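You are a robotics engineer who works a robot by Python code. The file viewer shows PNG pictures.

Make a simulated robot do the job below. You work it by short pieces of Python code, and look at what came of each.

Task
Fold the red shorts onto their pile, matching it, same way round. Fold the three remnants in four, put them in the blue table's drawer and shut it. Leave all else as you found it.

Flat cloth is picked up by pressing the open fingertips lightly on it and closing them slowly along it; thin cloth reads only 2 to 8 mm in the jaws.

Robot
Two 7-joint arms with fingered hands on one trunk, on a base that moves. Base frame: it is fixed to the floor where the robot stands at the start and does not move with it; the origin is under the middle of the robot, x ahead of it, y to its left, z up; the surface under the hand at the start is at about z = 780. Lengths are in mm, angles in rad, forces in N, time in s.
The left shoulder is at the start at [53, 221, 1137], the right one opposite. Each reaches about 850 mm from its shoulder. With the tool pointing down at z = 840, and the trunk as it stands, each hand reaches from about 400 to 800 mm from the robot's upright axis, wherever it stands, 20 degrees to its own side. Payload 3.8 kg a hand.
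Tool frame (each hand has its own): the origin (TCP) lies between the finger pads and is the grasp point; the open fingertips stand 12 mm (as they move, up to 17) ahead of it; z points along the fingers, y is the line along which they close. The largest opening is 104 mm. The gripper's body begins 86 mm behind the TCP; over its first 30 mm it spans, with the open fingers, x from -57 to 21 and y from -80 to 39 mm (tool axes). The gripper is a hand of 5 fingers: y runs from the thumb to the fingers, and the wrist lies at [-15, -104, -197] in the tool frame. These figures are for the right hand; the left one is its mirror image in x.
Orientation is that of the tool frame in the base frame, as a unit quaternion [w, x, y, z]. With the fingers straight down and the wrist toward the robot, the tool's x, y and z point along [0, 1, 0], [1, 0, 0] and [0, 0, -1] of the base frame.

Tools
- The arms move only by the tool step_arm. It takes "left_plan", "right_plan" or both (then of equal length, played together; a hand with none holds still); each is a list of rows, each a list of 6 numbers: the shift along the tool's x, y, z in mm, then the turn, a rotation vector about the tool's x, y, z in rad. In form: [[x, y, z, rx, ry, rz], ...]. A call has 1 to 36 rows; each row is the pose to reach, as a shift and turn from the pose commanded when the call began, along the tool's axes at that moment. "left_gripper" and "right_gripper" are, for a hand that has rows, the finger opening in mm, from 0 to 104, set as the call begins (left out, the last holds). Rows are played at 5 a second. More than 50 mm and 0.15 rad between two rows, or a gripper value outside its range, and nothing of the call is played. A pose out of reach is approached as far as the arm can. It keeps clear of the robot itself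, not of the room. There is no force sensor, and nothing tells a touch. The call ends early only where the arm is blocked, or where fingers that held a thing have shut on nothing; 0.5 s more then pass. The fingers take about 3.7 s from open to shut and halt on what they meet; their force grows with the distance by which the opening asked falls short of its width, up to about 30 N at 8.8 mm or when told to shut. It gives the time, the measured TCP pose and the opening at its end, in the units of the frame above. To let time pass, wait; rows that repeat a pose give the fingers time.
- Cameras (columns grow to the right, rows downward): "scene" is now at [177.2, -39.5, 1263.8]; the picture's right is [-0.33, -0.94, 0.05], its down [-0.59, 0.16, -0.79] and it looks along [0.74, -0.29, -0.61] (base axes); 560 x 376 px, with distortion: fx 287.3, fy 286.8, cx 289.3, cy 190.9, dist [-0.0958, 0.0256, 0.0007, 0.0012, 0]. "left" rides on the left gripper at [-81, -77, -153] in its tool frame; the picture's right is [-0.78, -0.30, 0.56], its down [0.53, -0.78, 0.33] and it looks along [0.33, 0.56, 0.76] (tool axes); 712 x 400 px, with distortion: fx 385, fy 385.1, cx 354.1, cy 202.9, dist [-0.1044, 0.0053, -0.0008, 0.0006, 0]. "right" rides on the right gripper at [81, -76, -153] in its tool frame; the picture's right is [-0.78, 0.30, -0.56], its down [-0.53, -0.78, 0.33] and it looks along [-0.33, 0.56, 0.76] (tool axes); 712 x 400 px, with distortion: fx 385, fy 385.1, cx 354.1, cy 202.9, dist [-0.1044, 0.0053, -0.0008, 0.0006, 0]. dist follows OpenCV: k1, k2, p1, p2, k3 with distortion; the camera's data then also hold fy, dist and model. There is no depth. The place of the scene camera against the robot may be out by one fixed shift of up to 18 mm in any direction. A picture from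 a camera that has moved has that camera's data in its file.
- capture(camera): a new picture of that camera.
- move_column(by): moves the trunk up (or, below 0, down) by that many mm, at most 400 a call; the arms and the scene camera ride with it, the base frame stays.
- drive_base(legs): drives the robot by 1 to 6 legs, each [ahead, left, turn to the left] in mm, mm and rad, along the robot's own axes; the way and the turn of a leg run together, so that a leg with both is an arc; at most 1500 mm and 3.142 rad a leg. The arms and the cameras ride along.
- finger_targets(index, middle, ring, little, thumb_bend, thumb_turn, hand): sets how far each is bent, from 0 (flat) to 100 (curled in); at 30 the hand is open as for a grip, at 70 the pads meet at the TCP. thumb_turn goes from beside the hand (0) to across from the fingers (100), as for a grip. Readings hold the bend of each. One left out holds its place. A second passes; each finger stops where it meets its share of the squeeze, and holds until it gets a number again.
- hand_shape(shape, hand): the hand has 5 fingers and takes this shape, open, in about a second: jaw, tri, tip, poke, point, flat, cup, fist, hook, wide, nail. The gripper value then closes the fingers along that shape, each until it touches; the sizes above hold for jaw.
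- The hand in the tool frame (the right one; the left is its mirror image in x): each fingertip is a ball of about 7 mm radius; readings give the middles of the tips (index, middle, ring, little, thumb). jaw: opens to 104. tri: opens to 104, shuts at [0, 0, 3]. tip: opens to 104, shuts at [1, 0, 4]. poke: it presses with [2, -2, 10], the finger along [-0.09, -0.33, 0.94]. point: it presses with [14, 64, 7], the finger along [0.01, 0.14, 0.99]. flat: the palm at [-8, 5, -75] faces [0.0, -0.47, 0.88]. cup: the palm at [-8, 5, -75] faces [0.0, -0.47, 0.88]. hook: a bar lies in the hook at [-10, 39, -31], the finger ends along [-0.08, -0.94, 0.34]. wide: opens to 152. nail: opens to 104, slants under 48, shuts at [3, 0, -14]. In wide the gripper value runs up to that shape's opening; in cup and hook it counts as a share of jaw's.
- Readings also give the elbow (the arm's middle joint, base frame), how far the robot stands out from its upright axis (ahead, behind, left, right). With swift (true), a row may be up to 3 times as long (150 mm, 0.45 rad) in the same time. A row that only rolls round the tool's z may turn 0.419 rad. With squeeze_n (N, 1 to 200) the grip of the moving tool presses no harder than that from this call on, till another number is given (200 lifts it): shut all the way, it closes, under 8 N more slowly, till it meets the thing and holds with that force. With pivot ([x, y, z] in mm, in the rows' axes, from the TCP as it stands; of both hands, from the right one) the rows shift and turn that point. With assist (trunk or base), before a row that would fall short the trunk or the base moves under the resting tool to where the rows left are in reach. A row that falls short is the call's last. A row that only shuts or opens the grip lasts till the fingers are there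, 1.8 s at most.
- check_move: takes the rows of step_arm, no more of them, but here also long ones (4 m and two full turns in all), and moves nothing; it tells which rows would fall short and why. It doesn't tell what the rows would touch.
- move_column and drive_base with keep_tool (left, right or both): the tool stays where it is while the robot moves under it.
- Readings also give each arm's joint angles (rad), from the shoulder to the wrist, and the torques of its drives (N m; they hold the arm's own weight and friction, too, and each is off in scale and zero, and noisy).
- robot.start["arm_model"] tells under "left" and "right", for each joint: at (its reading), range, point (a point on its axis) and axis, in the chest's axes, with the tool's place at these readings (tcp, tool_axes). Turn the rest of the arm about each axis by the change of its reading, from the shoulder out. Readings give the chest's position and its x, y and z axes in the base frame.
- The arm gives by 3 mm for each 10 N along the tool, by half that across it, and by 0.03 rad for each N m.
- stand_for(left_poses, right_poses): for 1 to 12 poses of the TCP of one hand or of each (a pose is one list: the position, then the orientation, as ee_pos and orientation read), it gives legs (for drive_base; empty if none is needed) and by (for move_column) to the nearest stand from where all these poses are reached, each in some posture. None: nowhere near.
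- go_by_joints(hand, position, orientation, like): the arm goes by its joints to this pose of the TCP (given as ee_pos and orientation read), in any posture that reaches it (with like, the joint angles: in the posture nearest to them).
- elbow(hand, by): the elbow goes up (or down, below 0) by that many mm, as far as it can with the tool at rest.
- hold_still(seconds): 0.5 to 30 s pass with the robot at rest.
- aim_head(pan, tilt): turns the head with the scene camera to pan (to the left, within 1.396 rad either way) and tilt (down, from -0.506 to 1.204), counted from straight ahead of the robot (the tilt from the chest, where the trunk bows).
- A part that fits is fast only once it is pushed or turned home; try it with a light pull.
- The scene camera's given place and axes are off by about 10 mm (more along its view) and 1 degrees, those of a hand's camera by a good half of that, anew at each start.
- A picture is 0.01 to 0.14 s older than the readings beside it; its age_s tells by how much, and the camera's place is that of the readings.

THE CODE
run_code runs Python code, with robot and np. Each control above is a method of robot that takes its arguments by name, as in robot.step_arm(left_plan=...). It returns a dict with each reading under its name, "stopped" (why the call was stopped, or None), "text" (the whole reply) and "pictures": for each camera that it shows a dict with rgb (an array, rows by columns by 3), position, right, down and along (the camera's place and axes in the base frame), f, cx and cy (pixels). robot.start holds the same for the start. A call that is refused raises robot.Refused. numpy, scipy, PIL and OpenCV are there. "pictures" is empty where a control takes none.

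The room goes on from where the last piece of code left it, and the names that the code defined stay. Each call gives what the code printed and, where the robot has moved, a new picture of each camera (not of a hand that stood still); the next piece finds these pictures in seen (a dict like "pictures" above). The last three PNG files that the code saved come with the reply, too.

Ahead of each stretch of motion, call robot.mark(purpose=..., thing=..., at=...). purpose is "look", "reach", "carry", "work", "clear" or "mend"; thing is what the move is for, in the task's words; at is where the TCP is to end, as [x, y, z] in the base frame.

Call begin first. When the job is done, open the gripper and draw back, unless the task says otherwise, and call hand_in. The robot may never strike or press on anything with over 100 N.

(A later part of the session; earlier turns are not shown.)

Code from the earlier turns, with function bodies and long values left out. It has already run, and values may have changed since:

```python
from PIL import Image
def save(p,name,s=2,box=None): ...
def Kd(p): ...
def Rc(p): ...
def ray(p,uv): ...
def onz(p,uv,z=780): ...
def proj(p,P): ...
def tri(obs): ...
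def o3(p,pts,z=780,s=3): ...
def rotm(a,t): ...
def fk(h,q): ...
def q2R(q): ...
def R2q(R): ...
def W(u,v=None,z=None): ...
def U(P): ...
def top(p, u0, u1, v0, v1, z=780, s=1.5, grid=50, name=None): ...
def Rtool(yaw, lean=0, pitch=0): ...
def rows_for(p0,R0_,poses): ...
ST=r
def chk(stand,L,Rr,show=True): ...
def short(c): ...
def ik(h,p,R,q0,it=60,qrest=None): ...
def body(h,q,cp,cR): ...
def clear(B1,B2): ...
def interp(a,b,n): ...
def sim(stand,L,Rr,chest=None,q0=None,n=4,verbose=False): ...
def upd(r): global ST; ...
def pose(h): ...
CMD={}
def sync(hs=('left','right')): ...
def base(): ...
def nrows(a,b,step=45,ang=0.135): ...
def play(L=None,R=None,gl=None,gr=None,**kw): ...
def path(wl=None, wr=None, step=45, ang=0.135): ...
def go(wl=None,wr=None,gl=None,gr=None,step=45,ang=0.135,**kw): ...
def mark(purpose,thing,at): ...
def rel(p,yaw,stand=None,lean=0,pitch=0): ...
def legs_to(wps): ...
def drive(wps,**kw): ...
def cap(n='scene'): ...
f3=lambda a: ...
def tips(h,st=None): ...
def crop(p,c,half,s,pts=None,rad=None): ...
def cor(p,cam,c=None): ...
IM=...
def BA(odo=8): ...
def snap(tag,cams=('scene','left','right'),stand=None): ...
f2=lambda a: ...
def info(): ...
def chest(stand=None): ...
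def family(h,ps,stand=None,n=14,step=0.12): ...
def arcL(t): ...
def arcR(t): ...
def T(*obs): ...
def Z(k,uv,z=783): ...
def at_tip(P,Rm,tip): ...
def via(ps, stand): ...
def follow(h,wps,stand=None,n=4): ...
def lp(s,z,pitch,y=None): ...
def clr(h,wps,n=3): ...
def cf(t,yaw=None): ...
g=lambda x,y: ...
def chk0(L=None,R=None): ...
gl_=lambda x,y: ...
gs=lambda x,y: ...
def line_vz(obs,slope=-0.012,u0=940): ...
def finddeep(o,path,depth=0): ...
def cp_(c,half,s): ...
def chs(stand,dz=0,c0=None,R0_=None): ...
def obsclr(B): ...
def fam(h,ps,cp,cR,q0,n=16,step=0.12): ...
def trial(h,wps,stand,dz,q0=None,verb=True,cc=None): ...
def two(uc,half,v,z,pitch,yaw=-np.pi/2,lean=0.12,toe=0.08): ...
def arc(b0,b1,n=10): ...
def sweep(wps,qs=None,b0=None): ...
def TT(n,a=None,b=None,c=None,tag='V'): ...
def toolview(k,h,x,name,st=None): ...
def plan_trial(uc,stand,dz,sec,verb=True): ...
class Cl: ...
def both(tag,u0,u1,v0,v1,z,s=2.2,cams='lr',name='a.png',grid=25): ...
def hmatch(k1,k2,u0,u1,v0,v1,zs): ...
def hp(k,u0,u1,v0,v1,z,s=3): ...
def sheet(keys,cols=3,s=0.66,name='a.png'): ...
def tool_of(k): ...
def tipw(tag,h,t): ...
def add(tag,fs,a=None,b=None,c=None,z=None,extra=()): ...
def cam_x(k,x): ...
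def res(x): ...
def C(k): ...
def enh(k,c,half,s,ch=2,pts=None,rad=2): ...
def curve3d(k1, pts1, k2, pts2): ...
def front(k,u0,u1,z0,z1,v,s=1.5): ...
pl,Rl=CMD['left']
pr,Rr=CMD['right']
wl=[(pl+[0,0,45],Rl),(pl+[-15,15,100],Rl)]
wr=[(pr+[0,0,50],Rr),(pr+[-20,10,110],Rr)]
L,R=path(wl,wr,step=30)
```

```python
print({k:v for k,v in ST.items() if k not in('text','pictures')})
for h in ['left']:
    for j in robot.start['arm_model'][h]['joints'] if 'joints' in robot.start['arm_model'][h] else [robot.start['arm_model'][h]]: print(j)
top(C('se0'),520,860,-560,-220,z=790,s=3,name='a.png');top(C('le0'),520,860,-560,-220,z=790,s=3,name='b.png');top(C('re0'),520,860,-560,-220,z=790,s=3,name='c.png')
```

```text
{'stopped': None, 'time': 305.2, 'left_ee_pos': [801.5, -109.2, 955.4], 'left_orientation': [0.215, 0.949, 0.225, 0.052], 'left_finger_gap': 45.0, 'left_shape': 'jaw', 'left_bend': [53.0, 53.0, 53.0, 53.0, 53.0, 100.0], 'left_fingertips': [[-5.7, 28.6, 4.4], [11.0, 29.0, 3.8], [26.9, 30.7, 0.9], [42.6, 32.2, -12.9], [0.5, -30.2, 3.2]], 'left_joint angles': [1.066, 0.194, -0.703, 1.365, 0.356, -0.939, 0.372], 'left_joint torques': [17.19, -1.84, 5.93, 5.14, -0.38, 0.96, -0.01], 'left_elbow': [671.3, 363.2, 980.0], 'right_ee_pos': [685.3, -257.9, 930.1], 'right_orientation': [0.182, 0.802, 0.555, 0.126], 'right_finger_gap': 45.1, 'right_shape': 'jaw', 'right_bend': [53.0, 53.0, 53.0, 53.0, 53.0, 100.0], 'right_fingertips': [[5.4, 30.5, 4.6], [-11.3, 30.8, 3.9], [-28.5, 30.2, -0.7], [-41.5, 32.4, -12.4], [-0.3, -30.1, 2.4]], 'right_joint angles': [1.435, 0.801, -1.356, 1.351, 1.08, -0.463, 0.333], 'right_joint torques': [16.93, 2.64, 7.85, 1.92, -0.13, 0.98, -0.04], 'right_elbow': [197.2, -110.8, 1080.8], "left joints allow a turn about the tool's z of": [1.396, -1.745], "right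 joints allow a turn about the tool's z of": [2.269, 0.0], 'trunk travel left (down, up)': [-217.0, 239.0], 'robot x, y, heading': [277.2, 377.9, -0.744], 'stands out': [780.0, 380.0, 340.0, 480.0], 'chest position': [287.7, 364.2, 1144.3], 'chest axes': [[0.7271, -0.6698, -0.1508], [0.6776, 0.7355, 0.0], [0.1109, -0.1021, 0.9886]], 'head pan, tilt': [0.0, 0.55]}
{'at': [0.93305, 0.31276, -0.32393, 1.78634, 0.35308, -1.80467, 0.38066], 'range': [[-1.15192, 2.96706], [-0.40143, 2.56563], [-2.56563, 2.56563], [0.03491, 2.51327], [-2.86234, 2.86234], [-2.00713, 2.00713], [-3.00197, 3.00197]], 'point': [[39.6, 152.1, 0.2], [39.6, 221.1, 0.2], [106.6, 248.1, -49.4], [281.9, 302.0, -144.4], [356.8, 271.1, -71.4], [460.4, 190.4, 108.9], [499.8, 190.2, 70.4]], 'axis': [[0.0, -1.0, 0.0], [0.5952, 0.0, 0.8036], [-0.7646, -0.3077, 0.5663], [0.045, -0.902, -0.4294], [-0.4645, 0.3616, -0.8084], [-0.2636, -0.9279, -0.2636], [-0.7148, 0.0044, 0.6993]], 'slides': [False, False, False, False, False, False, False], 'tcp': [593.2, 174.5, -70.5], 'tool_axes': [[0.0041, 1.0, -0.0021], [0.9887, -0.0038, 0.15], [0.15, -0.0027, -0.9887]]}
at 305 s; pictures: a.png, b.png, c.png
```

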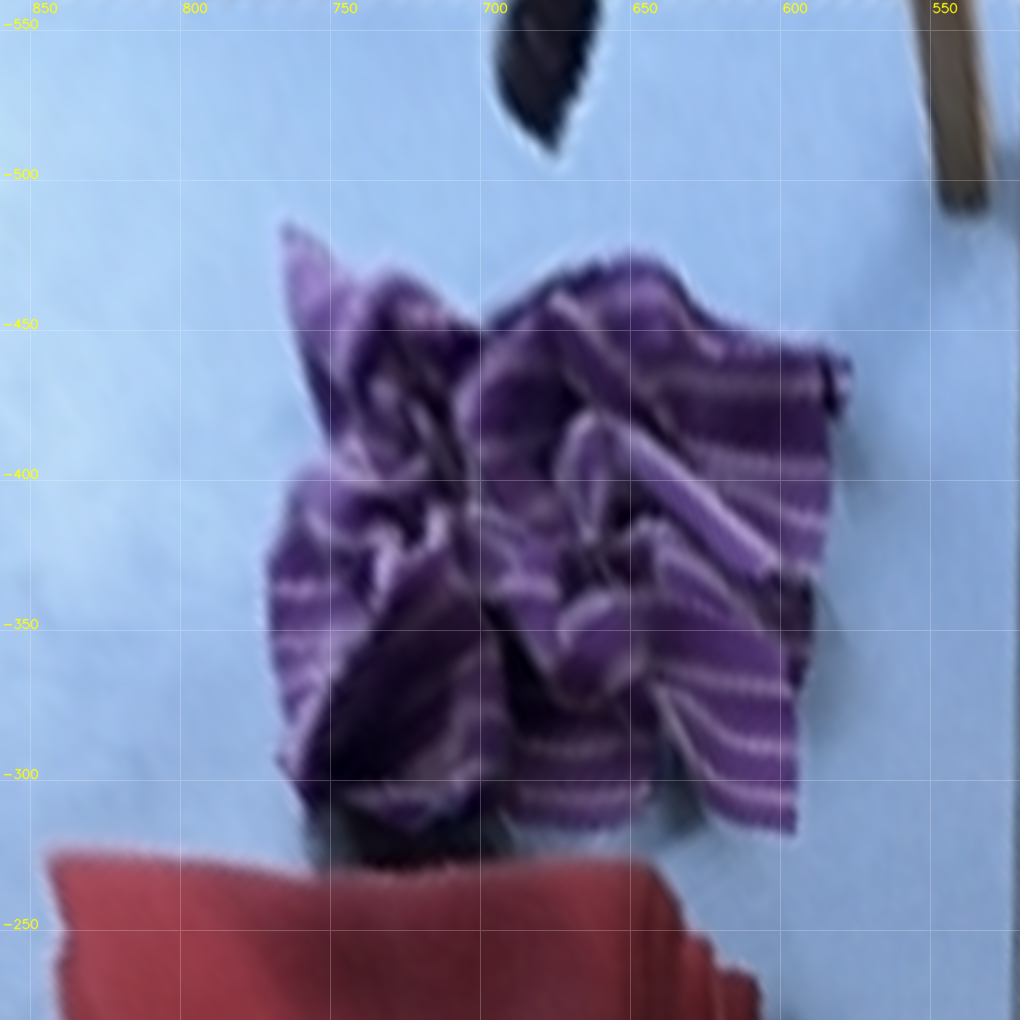

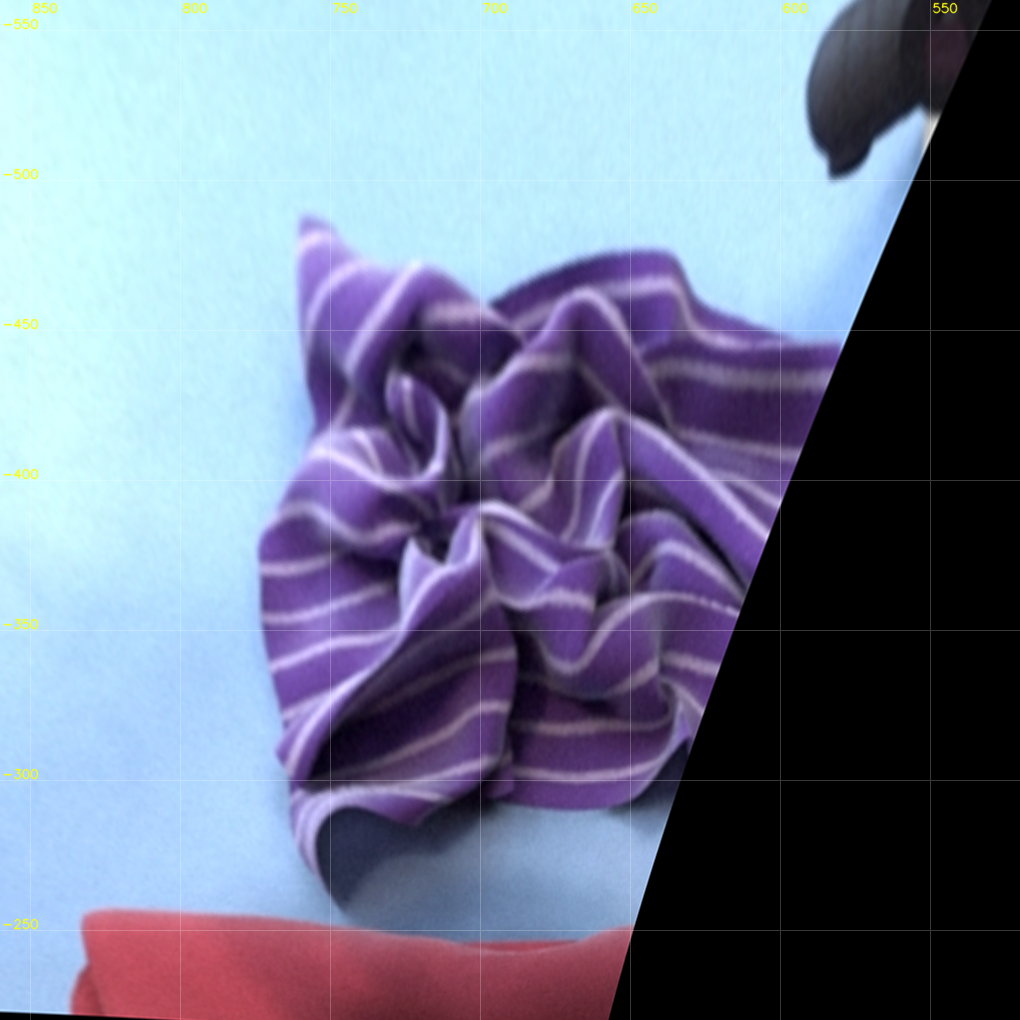

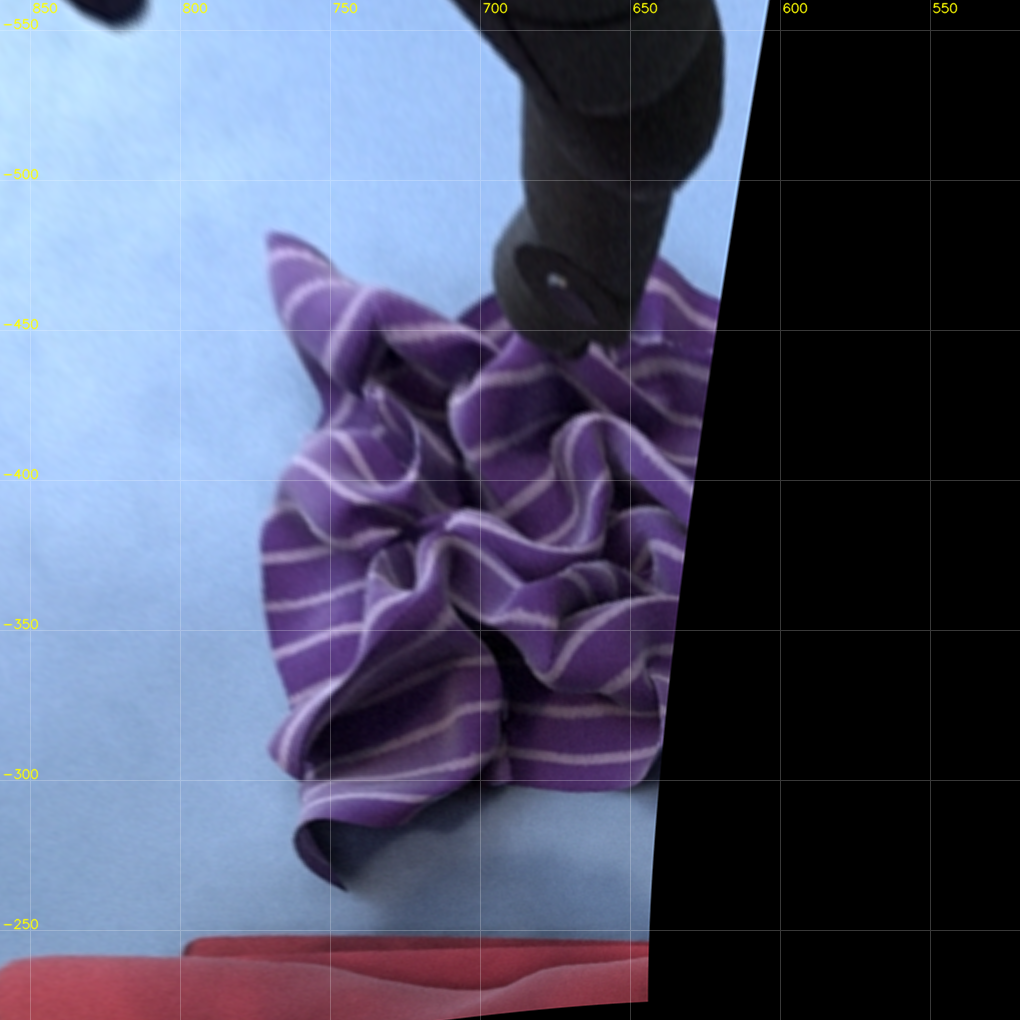

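```python
for dz in(-200,-100,0,100,200):
    try:
        cp,cR=chs((900,300,-np.pi/2),dz);print(dz,np.round(cp),np.round(cR[:,0],3))
    except Exception as e: print(e)
def TP(name,z,**kw):
    o=[(k,proj(C(k),W(np.array([[p[0],p[1],z]],float)))[0]) for k,p in kw.items()];X,e=T(*o);print(name,X,e);return X
D_=TP('D',790,se0=(766,-485),le0=(760,-488),re0=(771,-482))
C_=TP('C',790,le0=(746,-257),re0=(744,-264))
TP('C ridge',790,le0=(762,-295),re0=(758,-296))
TP('ridge2',790,se0=(766,-305),le0=(767,-310),re0=(770,-311))
TP('mid +u edge',790,se0=(770,-375),le0=(774,-378),re0=(773,-382))
TP('far edge',790,se0=(645,-474),le0=(637,-476),re0=(641,-474))
TP('peak',790,se0=(660,-421),le0=(657,-422),re0=(659,-421))
print(Z('se0',(371,212)),Z('se0',(404,181)))
for k in['se0','le0','re0']:print(k,U(C(k)['position']))
print(sorted(IM.keys()))
Image.fromarray(enh('se0',(362,182),(55,40),9)).save('a.png')
Image.fromarray(enh('re0',(200,305),(130,90),4)).save('b.png')
Image.fromarray(enh('le0',(605,225),(105,125),4)).save('c.png')
```

```text
-200 [901. 286. 943.] [ 0.   -0.99 -0.15]
-100 [ 901.  286. 1043.] [ 0.   -0.99 -0.15]
0 [ 901.  286. 1143.] [ 0.   -0.99 -0.15]
100 [ 901.  286. 1243.] [ 0.   -0.99 -0.15]
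200 [ 901.  286. 1343.] [ 0.   -0.99 -0.15]
D [ 753.6 -459.9  809.1] [1.9, 1.0, 1.2]
C [ 750.8 -264.8  778.5] [1.9, 1.9]
C ridge [ 763.9 -298.7  783.4] [0.7, 0.7]
ridge2 [ 769.2 -310.9  787.5] [2.1, 1.5, 2.3]
mid +u edge [ 777.1 -385.7  782.6] [1.6, 0.3, 1.7]
far edge [ 638.8 -461.1  800.6] [2.6, 0.7, 2.0]
peak [ 657.6 -417.1  793.8] [1.1, 0.6, 0.6]
[[ 596.6 -288.   783. ]] [[ 579.7 -448.4  783. ]]
se0 [ 447.33  195.61 1246.81]
le0 [ 664.86 -117.08 1054.68]
re0 [ 560.79 -215.31 1038.23]
['l0', 'lA', 'lB', 'lC', 'lD', 'lE', 'lF', 'lG', 'lH', 'lI', 'lJ', 'lK', 'lL', 'lM', 'lN', 'lO', 'lP', 'lQ', 'lR0', 'lS', 'lS2', 'lS3', 'lU', 'lV', 'lW', 'lX', 'lY', 'lZ', 'la1', 'la2', 'la3', 'la4', 'la5', 'la6', 'la7', 'la8', 'la9', 'lb0', 'lb1', 'lb3', 'lb4', 'lc0', 'lc1', 'lc2', 'lc3', 'lc4', 'lc5', 'lc6', 'ld', 'ld0', 'ld1', 'ld2', 'le', 'le0', 'lf', 'lg', 'lh', 'li', 'lj', 'lk', 'll', 'lm', 'ln', 'lo', 'lp', 'lq', 'lr', 'ls', 'lt', 'lu', 'lv', 'lw', 'lx', 'ly', 'lz', 'r0', 'rA', 'rB', 'rC', 'rD', 'rE', 'rF', 'rG', 'rH', 'rI', 'rJ', 'rK', 'rL', 'rM', 'rN', 'rO', 'rQ', 'rS3', 'rU', 'rV', 'rW', 'rX', 'rY', 'rZ', 'ra1', 'ra2', 'ra3', 'ra4', 'ra5', 'ra6', 'ra7', 'ra8', 'ra9', 'rb0', 'rb1', 'rc0', 'rc1', 'rc2', 'rc3', 'rc4', 'rc5', 'rc6', 'rd', 'rd0', 'rd1', 'rd2', 're', 're0', 'rf', 'rg', 'rh', 'ri', 'rj', 'rk', 'rl', 'rm', 'rn', 'ro', 'rp', 'rq', 'rr', 'rs', 'rt', 'ru', 'rv', 'rw', 'rx', 'ry', 'rz', 's0', 'sA', 'sB', 'sC', 'sD', 'sE', 'sF', 'sG', 'sH', 'sI', 'sJ', 'sK', 'sL', 'sM', 'sN', 'sO', 'sQ', 'sR0', 'sS', 'sS2', 'sS3', 'sT', 'sU', 'sV', 'sVa', 'sVb', 'sW', 'sX', 'sY', 'sZ', 'sa1', 'sa2', 'sa3', 'sa4', 'sa5', 'sa6', 'sa7', 'sa8', 'sa9', 'sb0', 'sb1', 'sb2', 'sb3', 'sb4', 'sc', 'sc0', 'sc1', 'sc2', 'sc3', 'sc4', 'sc5', 'sc6', 'sd', 'sd0', 'sd1', 'sd2', 'se', 'se0', 'sf', 'sg', 'sh',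 'si', 'sj', 'sk', 'sl', 'sm', 'sn', 'so', 'sp', 'sq', 'sr', 'ss', 'st', 'su', 'sv', 'sw', 'sx', 'sy', 'sz']
at 305 s; pictures: a.png, b.png, c.png
```

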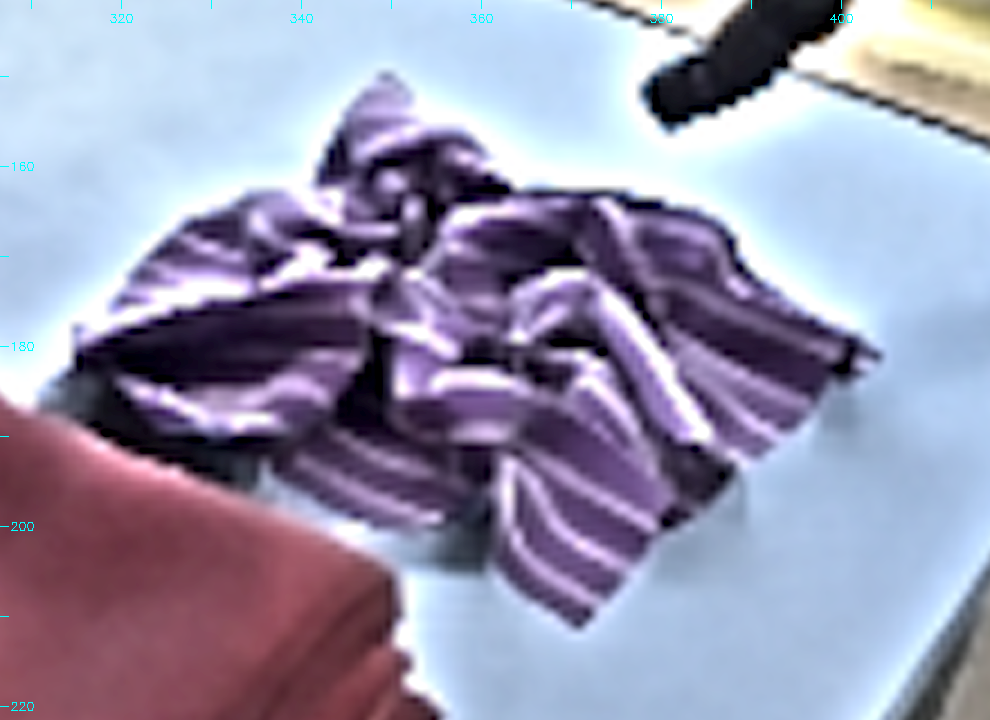

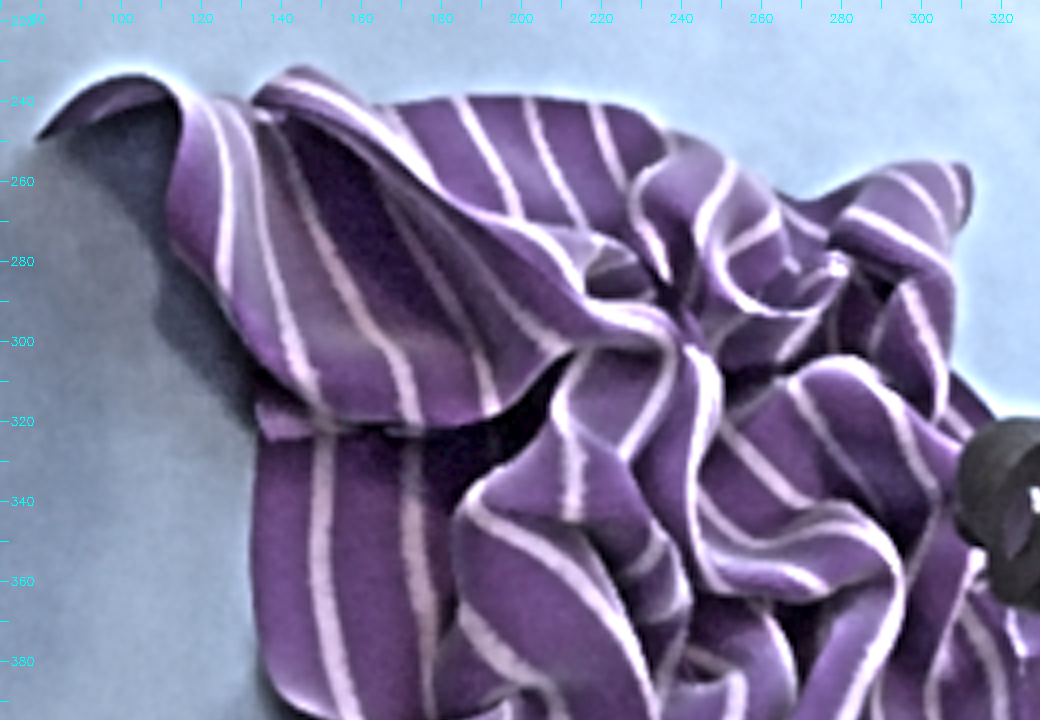

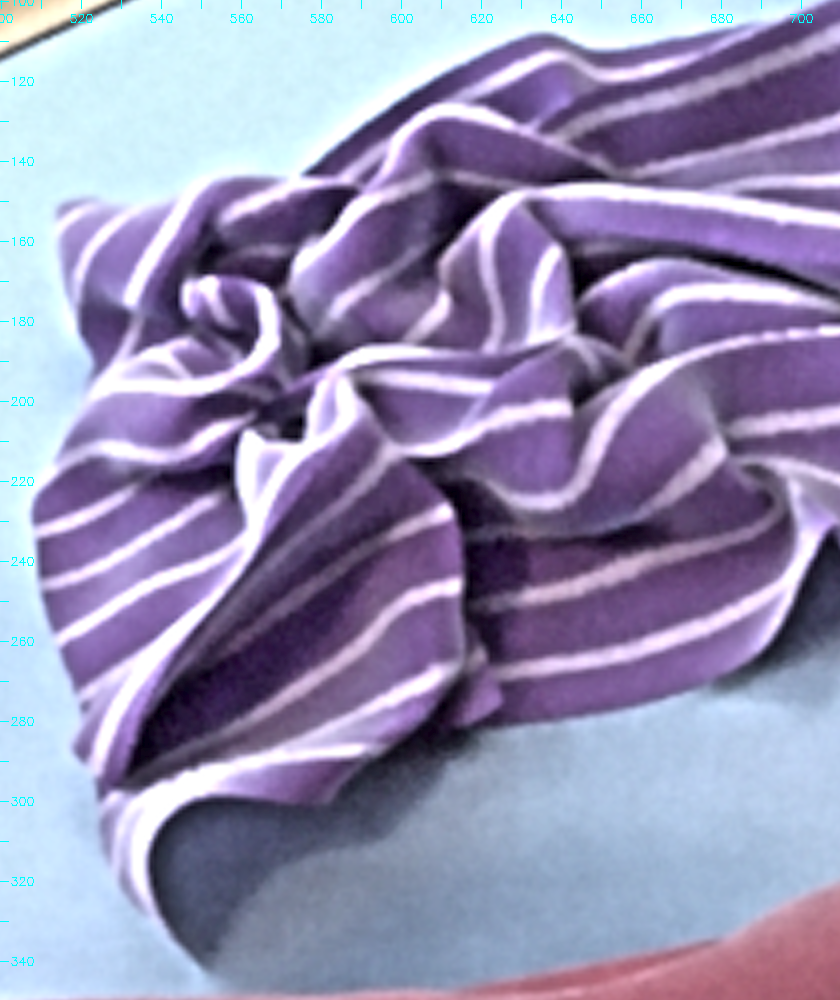

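```python
print(base(),chest())
Rp=Rtool(-1.15,0,-1.0)
wl=[((790,-20,950),Rtool(-1.15,0,-0.5)),((790,220,880),Rtool(-1.1,0,-0.6)),((790,295,790),Rtool(-1.1,0,-0.75)),((795,285,715),Rtool(-1.1,0,-0.8)),((800,150,712),Rp),((800,14,712),Rp)]
trial('left',wl,None,0,cc=chest())
L,R=path(wl,None,step=[48,48,45,40,40,36]);print(len(L),chk0(L,None))
# post foot
for k in['se0','sd0','sd1','sd2','sc6']:
    top(C(k),480,680,-600,-400,z=779.5,s=2,name=None)
ims=[top(C(k),480,680,-620,-400,z=779.5,s=2) for k in['se0','s0','ld0','sA']]
Image.fromarray(np.hstack(ims)).save('a.png')
```

```text
[327.56 335.19  -0.89] (array([ 336.03,  320.15, 1144.3 ]), array([[ 0.63,  0.77,  0.1 ],
       [-0.77,  0.63, -0.12],
       [-0.15,  0.  ,  0.99]]))
  left [790. -20. 950.] e 0 elbow [744. 456. 937.] wall,pole [ 534. 2129.] worst [ 483. 2129.] [ 0.55  0.71 -0.46  2.17  0.35 -1.05  0.57]
  left [790. 220. 880.] e 27 elbow [ 592.  701. 1044.] wall,pole [ 520. 2379.] worst [nan nan] [-1.04  0.79  0.61  2.48  0.27 -0.22  0.62]
  left [790. 295. 790.] e 0 elbow [ 522.  703. 1032.] wall,pole [ 542. 2441.] worst [ 542. 2441.] [-1.08  0.56  0.43  2.21  0.13  0.34  0.49]
  left [795. 285. 715.] e 0 elbow [530. 674. 975.] wall,pole [ 538. 2434.] worst [ 538. 2434.] [-0.83  0.53  0.22  1.91  0.08  0.49  0.41]
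  left [800. 150. 712.] e 0 elbow [552. 589. 893.] wall,pole [ 535. 2309.] worst [ 535. 2309.] [-0.38  0.41 -0.03  1.69  0.02  0.54  0.32]
  left [800.  14. 712.] e 0 elbow [568. 487. 853.] wall,pole [ 535. 2178.] worst [ 535. 2178.] [-0.03  0.24 -0.19  1.5  -0.04  0.38  0.24]
24 left: row 10, 11, 12 (row 10: joint 4 at its end (1 is at the shoulder); short by 42.0 mm and 0.017 rad; another posture of the arm reaches the last pose; w
at 305 s; pictures: scene, a.png
```

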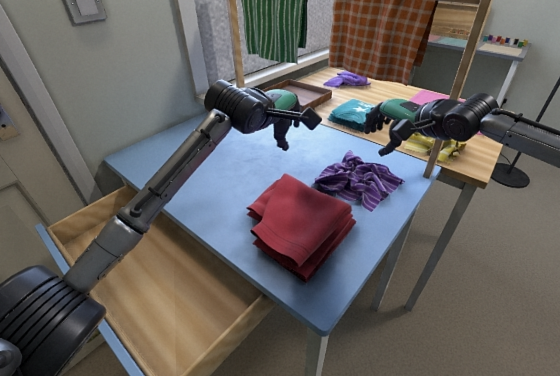

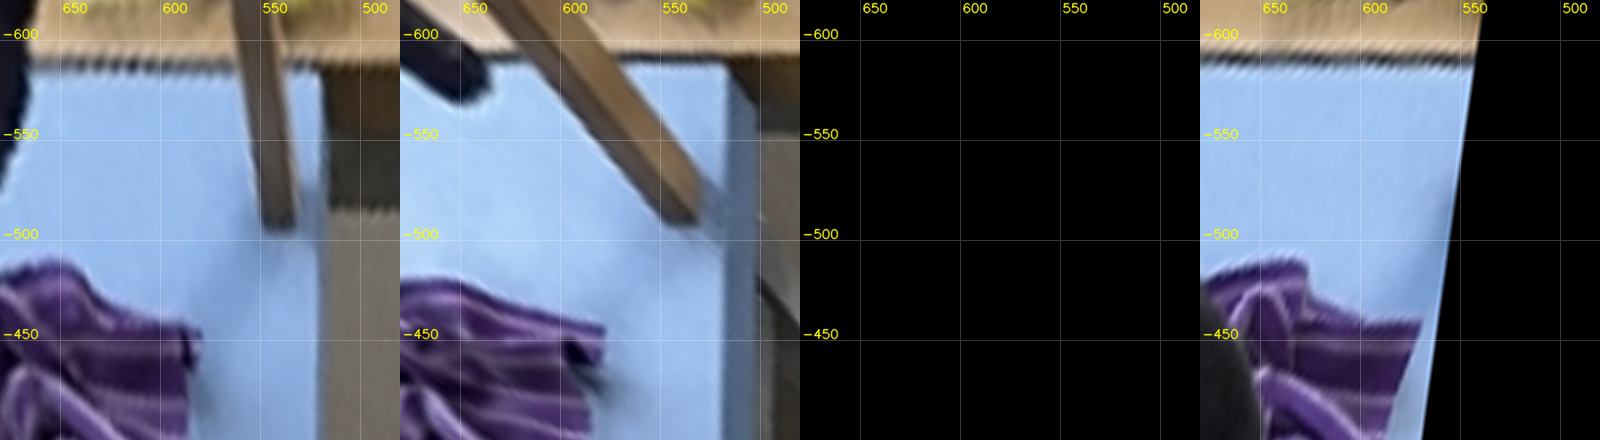

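```python
wl=[((860,-20,900),Rtool(-1.05,0,-0.45)),((890,200,825),Rtool(-0.9,0,-0.45)),((860,290,800),Rtool(-0.9,0,-0.55)),((808,300,765),Rtool(-1.0,0,-0.7)),((800,285,718),Rtool(-1.1,0,-0.8)),((800,150,712),Rp),((800,14,712),Rp)]
trial('left',wl,None,0,cc=chest())
L,R=path(wl,None,step=[48,48,45,40,40,36,36]);print(len(L),chk0(L,None))
# next stand and grips
S1=(760,275,-1.5)
RD=Rtool(-2.0,0,-0.15);RB=Rtool(-1.45,0,-0.15)
for S in[(760,275,-1.5),(740,250,-1.57),(720,240,-1.57)]:
    print(S,chest(S)[0])
    trial('left',[((850,-250,920),Rtool(-1.7,0,-0.5)),((752,-452,792),RD),((870,-440,830),RD),((1000,-300,1080),Rtool(-1.6,0,-0.4)),((1220,-100,1000),Rtool(-1.4,0,-0.4)),((1220,-150,810),Rtool(-1.4,0,-0.4))],S,0,cc=chest(S))
    trial('right',[((600,-250,950),Rtool(-1.4,0,-0.5)),((595,-440,790),RB),((660,-300,1080),Rtool(-1.5,0,-0.4)),((890,-100,1000),Rtool(-1.4,0,-0.4)),((890,-150,810),Rtool(-1.4,0,-0.4))],S,0,cc=chest(S))
```

```text
left [860. -20. 900.] e 0 elbow [745. 457. 938.] wall,pole [ 464. 2150.] worst [ 464. 2150.] [ 0.55  0.71 -0.45  1.96  0.34 -0.94  0.55]
  left [890. 200. 825.] e 0 elbow [ 670.  653. 1007.] wall,pole [ 436. 2372.] worst [ 436. 2372.] [-0.6   0.98  0.34  2.24  0.23 -0.51  0.81]
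  left [860. 290. 800.] e 0 elbow [ 564.  697. 1022.] wall,pole [ 469. 2452.] worst [ 469. 2452.] [-0.98  0.67  0.54  2.28  0.12 -0.13  0.71]
  left [808. 300. 765.] e 0 elbow [ 506.  690. 1005.] wall,pole [ 524. 2450.] worst [ 524. 2450.] [-0.97  0.48  0.4   2.17 -0.01  0.24  0.59]
  left [800. 285. 718.] e 0 elbow [521. 669. 969.] wall,pole [ 533. 2435.] worst [ 533. 2435.] [-0.81  0.48  0.26  1.92 -0.05  0.49  0.53]
  left [800. 150. 712.] e 0 elbow [540. 583. 888.] wall,pole [ 535. 2309.] worst [ 535. 2309.] [-0.38  0.36  0.01  1.69 -0.11  0.54  0.42]
  left [800.  14. 712.] e 0 elbow [558. 482. 851.] wall,pole [ 535. 2178.] worst [ 535. 2178.] [-0.03  0.2  -0.15  1.5  -0.18  0.38  0.34]
25 OK
(760, 275, -1.5) [ 758.24  257.83 1144.3 ]
  left [ 850. -250.  920.] e 0 elbow [1115.  126.  901.] wall,pole [ 191. 1918.] worst [ 109. 1918.] [ 0.52  0.51 -0.68  2.22 -0.04 -1.22  0.73]
  left [ 752. -452.  792.] e 0 elbow [ 934.  -33. 1027.] wall,pole [ 346. 1676.] worst [ 346. 1675.] [ 1.25 -0.15 -0.81  0.47  0.67 -0.68 -0.03]
  left [ 870. -440.  830.] e 0 elbow [1042.  -13.  993.] wall,pole [ 264. 1727.] worst [ 226. 1727.] [ 1.12  0.22 -0.75  0.97  0.76 -0.9  -0.07]
  left [1000. -300. 1080.] e 0 elbow [1185.   65. 1011.] wall,pole [ 121. 1925.] worst [  61. 1925.] [ 0.99  0.75 -0.43  2.05  0.63 -1.44  0.57]
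  left [1220. -100. 1000.] e 0 elbow [1171.  327.  935.] wall,pole [ 100. 2204.] worst [  86. 2204.] [-0.3   0.65  0.94  2.42  0.98 -1.25  0.11]
  left [1220. -150.  810.] e 0 elbow [1119.  337.  900.] wall,pole [ 100. 2160.] worst [  49. 2160.] [-0.32  0.47  0.5   2.1   0.68 -0.76 -0.06]
  right [ 600. -250.  950.] e 0 elbow [ 270.   98. 1092.] wall,pole [ 691. 1844.] worst [ 691. 1844.] [ 1.11  1.33 -1.18  2.41  0.24 -1.    1.32]
  right [ 595. -440.  790.] e 0 elbow [ 400.  -32. 1033.] wall,pole [ 683. 1643.] worst [ 683. 1643.] [ 1.25  0.66 -1.32  1.23  0.71 -0.75  0.77]
  right [ 660. -300. 1080.] e 0 elbow [ 343.  -13. 1115.] wall,pole [ 615. 1806.] worst [ 615. 1806.] [ 1.54  0.9  -1.12  2.13  0.68 -1.44  1.11]
  right [ 890. -100. 1000.] e 0 elbow [ 557.  -90. 1138.] wall,pole [ 399. 1969.] worst [ 399. 1969.] [ 1.72  0.12 -1.56  2.21  0.56 -1.94  1.78]
  right [ 890. -150.  810.] e 0 elbow [ 552.  -80. 1063.] wall,pole [ 399. 1977.] worst [ 399. 1975.] [ 1.5   0.12 -1.98  1.93  0.2  -1.61  1.96]
(740, 250, -1.57) [ 737.04  232.99 1144.3 ]
  left [ 850. -250.  920.] e 0 elbow [1127.  118.  911.] wall,pole [ 179. 1918.] worst [ 107. 1918.] [ 0.37  0.67 -0.56  2.38 -0.03 -1.22  0.79]
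  left [ 752. -452.  792.] e 0 elbow [978. -48. 973.] wall,pole [ 328. 1675.] worst [ 294. 1675.] [ 1.05  0.14 -0.81  0.99  0.56 -0.85  0.17]
  left [ 870. -440.  830.] e 0 elbow [1064.  -23.  972.] wall,pole [ 242. 1727.] worst [ 198. 1727.] [ 0.99  0.44 -0.71  1.26  0.76 -0.95  0.03]
  left [1000. -300. 1080.] e 0 elbow [1199.   69. 1027.] wall,pole [ 107. 1925.] worst [  67. 1925.] [ 0.82  1.   -0.26  2.19  0.75 -1.4   0.64]
  left [1220. -100. 1000.] e 0 elbow [1119.  296.  915.] wall,pole [ 100. 2204.] worst [ 100. 2204.] [-0.33  0.49  1.16  2.42  1.1  -1.34 -0.07]
  left [1220. -150.  810.] e 0 elbow [1050.  306.  883.] wall,pole [ 100. 2160.] worst [  98. 2160.] [-0.34  0.25  0.74  2.13  0.85 -0.86 -0.37]
  right [ 600. -250.  950.] e 0 elbow [ 257.   74. 1069.] wall,pole [ 691. 1844.] worst [ 691. 1844.] [ 1.12  1.18 -1.21  2.43  0.21 -1.11  1.29]
  right [ 595. -440.  790.] e 0 elbow [ 381.  -42. 1027.] wall,pole [ 683. 1643.] worst [ 683. 1643.] [ 1.25  0.57 -1.34  1.28  0.64 -0.8   0.83]
  right [ 660. -300. 1080.] e 0 elbow [ 337.  -37. 1110.] wall,pole [ 615. 1806.] worst [ 615. 1806.] [ 1.54  0.75 -1.13  2.13  0.64 -1.52  1.14]
  right [ 890. -100. 1000.] e 0 elbow [ 560.  -96. 1138.] wall,pole [ 399. 1963.] worst [ 399. 1963.] [ 1.72 -0.05 -1.56  2.13  0.57 -1.95  1.79]
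  right [ 890. -150.  810.] e 0 elbow [ 556.  -88. 1065.] wall,pole [ 399. 1971.] worst [ 399. 1969.] [ 1.51 -0.04 -2.    1.86  0.24 -1.63  1.99]
(720, 240, -1.57) [ 717.04  222.99 1144.3 ]
  left [ 850. -250.  920.] e 0 elbow [1126.  126.  921.] wall,pole [ 180. 1918.] worst [ 112. 1918.] [ 0.3   0.75 -0.49  2.43  0.01 -1.18  0.81]
  left [ 752. -452.  792.] e 0 elbow [980. -49. 965.] wall,pole [ 326. 1675.] worst [ 289. 1675.] [ 1.01  0.22 -0.81  1.1   0.58 -0.87  0.17]
  left [ 870. -440.  830.] e 0 elbow [1062.  -23.  970.] wall,pole [ 244. 1727.] worst [ 201. 1727.] [ 0.95  0.5  -0.7   1.33  0.8  -0.96  0.03]
  left [1000. -300. 1080.] e 0 elbow [1197.   85. 1043.] wall,pole [ 109. 1925.] worst [  81. 1925.] [ 0.74  1.11 -0.18  2.21  0.84 -1.33  0.65]
  left [1220. -100. 1000.] e 0 elbow [1097.  286.  914.] wall,pole [ 100. 2204.] worst [ 100. 2204.] [-0.32  0.48  1.21  2.37  1.14 -1.35 -0.14]
  left [1220. -150.  810.] e 0 elbow [1027.  291.  880.] wall,pole [ 100. 2160.] worst [ 100. 2145.] [-0.31  0.24  0.81  2.09  0.93 -0.9  -0.46]
  right [ 600. -250.  950.] e 0 elbow [ 247.   50. 1059.] wall,pole [ 691. 1845.] worst [ 691. 1844.] [ 1.12  1.11 -1.22  2.45  0.18 -1.19  1.3 ]
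  right [ 595. -440.  790.] e 0 elbow [ 366.  -52. 1023.] wall,pole [ 683. 1643.] worst [ 683. 1643.] [ 1.24  0.56 -1.33  1.32  0.59 -0.84  0.88]
  right [ 660. -300. 1080.] e 0 elbow [ 332.  -58. 1106.] wall,pole [ 615. 1806.] worst [ 615. 1806.] [ 1.54  0.68 -1.13  2.14  0.62 -1.58  1.17]
  right [ 890. -100. 1000.] e 0 elbow [ 564. -100. 1174.] wall,pole [ 399. 1960.] worst [ 399. 1958.] [ 1.85 -0.13 -1.61  2.07  0.69 -1.9   1.91]
  right [ 890. -150.  810.] e 0 elbow [ 573.  -96. 1096.] wall,pole [ 399. 1965.] worst [ 399. 1964.] [ 1.62 -0.18 -2.07  1.81  0.38 -1.61  2.11]
at 305 s; pictures: scene
```

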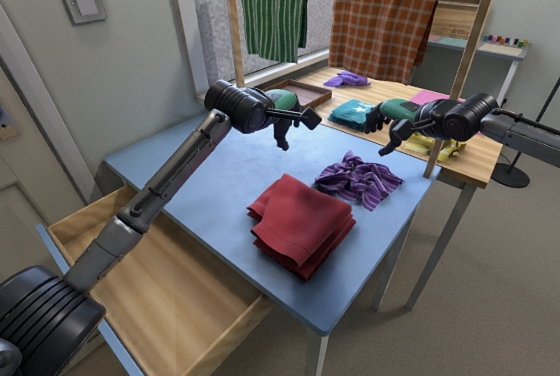

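```python
wl=[((860,-20,900),Rtool(-1.05,0,-0.45)),((890,200,825),Rtool(-0.9,0,-0.45)),((860,290,800),Rtool(-0.9,0,-0.55)),((808,300,765),Rtool(-1.0,0,-0.7)),((800,285,718),Rtool(-1.1,0,-0.8))]
L,_=path(wl,None,step=[48,48,45,40,40])
tr=rel((560,-160,955),0.12,pitch=-0.45)
R=interp(CMD['right'],tr,len(L))
assert chk0(L,R)=='OK'
mark('reach',"blue table's drawer",wl[-1][0])
r=play(L,R,gl=8)
wl=[((800,255,715),Rtool(-1.12,0,-0.87)),((800,150,712),Rp),((800,45,712),Rp),((800,18,712),Rp)]
L,_=path(wl,None,step=[15,30,30,14])
assert chk0(L,None)=='OK'
mark('work',"blue table's drawer",wl[-1][0])
r=play(L,None)
snap('e1')
```

```text
left at [799.2 285.3 719.4] err [-0.8  0.3  1.4] rot 0.002 gap 6.6 elbow [526. 673. 974.]
right at [ 558.2 -199.3  955.6] err [-0.1  0.2  0.6] rot 0.003 gap 45.1 elbow [  90. -118. 1071.]
left at [797.2  23.6 711.5] err [-2.8  5.6 -0.5] rot 0.008 gap 6.6 elbow [561. 493. 853.]
at 312 s; pictures: scene, right, left
```

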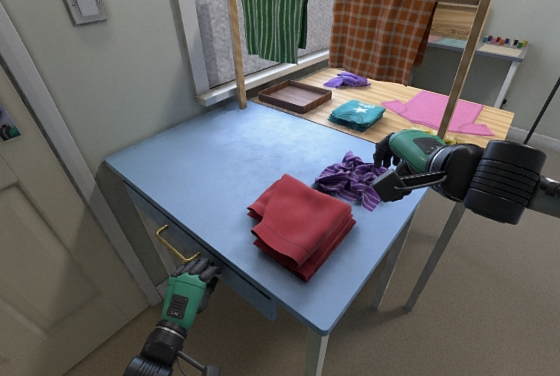

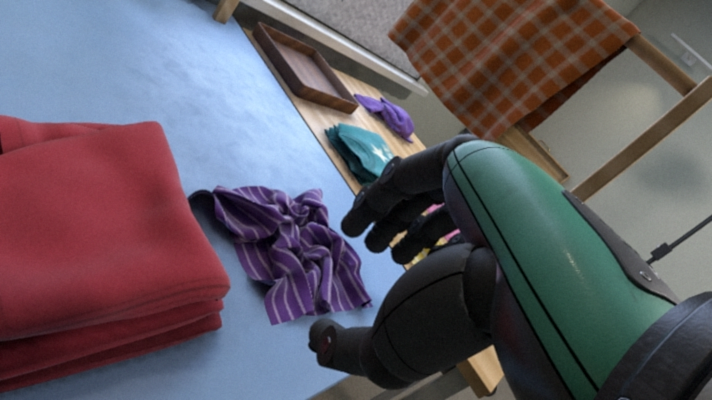

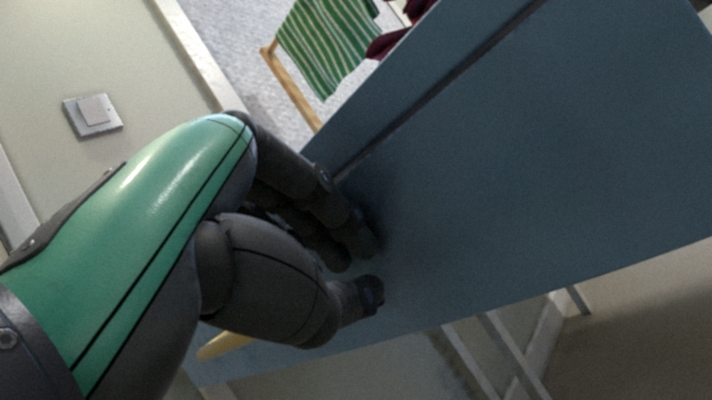

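```python
tl=rel((560,130,960),-0.2,pitch=-0.45)
wl=[((785,70,725),Rp),((775,85,830),Rtool(-1.12,0,-0.8)),((775,50,930),Rtool(-1.1,0,-0.55)),tl]
L,_=path(wl,None,step=45)
assert chk0(L,None)=='OK'
mark('clear',"blue table's drawer",tl[0])
r=play(L,None,gl=50)
S1=(735,255,-1.55)
sweep([S1])
mark('reach','purple remnant',rel((560,130,960),0,stand=S1)[0])
r=drive([S1]);print(r['stopped'])
r=upd(robot.aim_head(pan=0.1,tilt=0.55))
snap('e2')
save(IM['se2'][0],'a.png',2)
```

```text
left at [781.7 -16.6 961.3] err [-1.  -0.8  1.3] rot 0.004 gap 50.2 elbow [707. 418. 904.]
(735, 255, -1.55) wall,pole,post,table(axis),lampfoot(axis),lowest [ 222. 1784.  158.    0. 2283.  831.]
base [730.08 244.32  -1.58] stands out [610.0, 370.0, 420.0, 540.0]
None
at 319 s; pictures: scene, right, left, a.png
```

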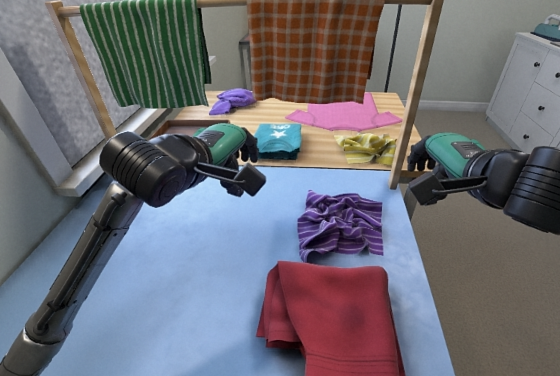

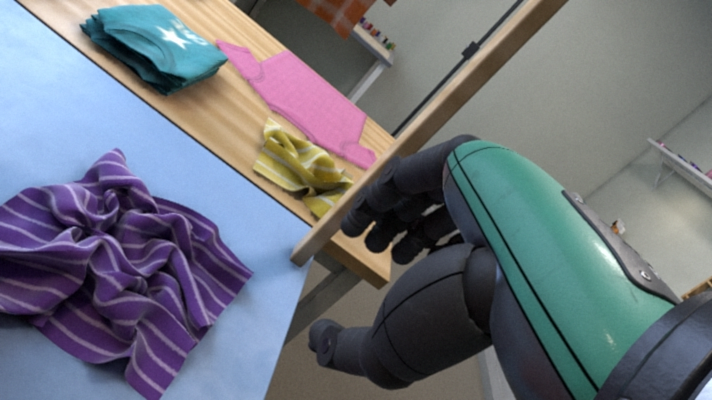

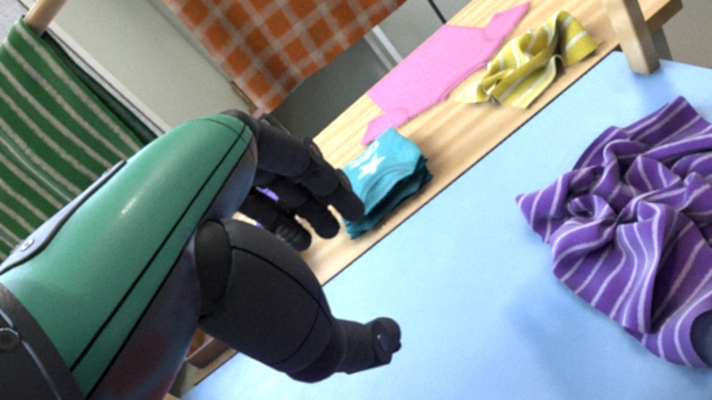

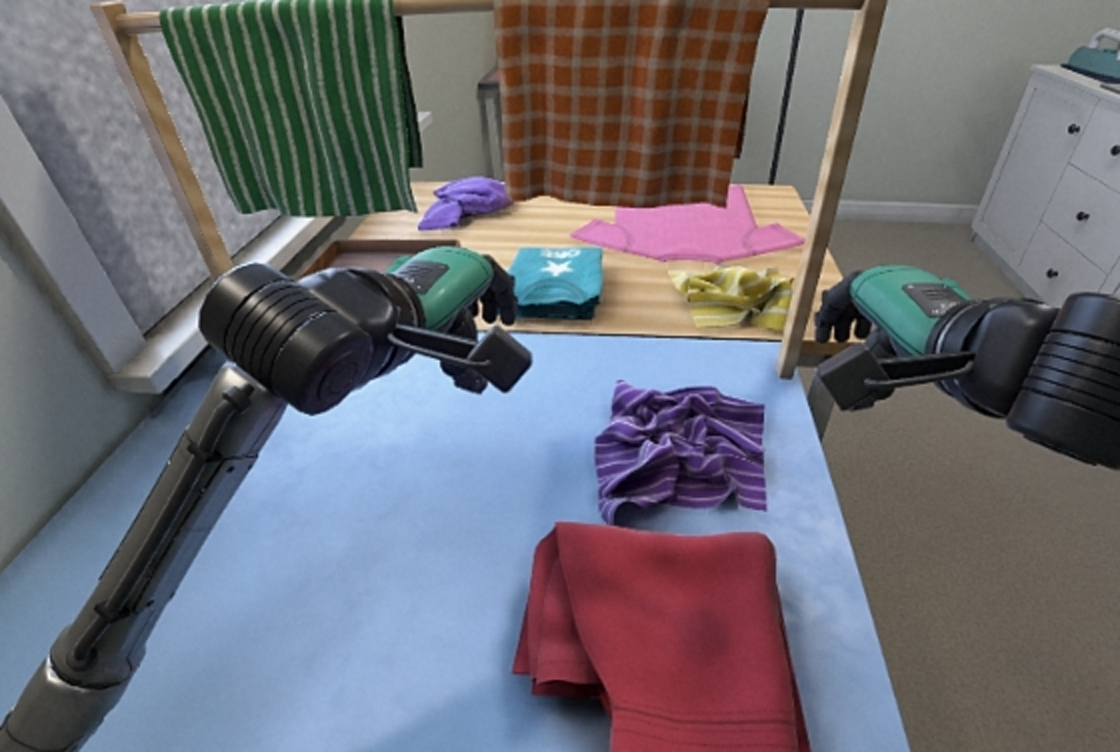

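```python
a_=cp_((340,215),(55,40),9);b_=cp_((170,230),(110,95),5);c_=cp_((610,180),(102,95),5)
Image.fromarray(enh('se2',(340,215),(55,40),9)).save('a.png')
Image.fromarray(enh('re2',(170,230),(110,95),5)).save('b.png')
Image.fromarray(enh('le2',(610,180),(102,95),5)).save('c.png')
```

```text
at 319 s; pictures: a.png, b.png, c.png
```

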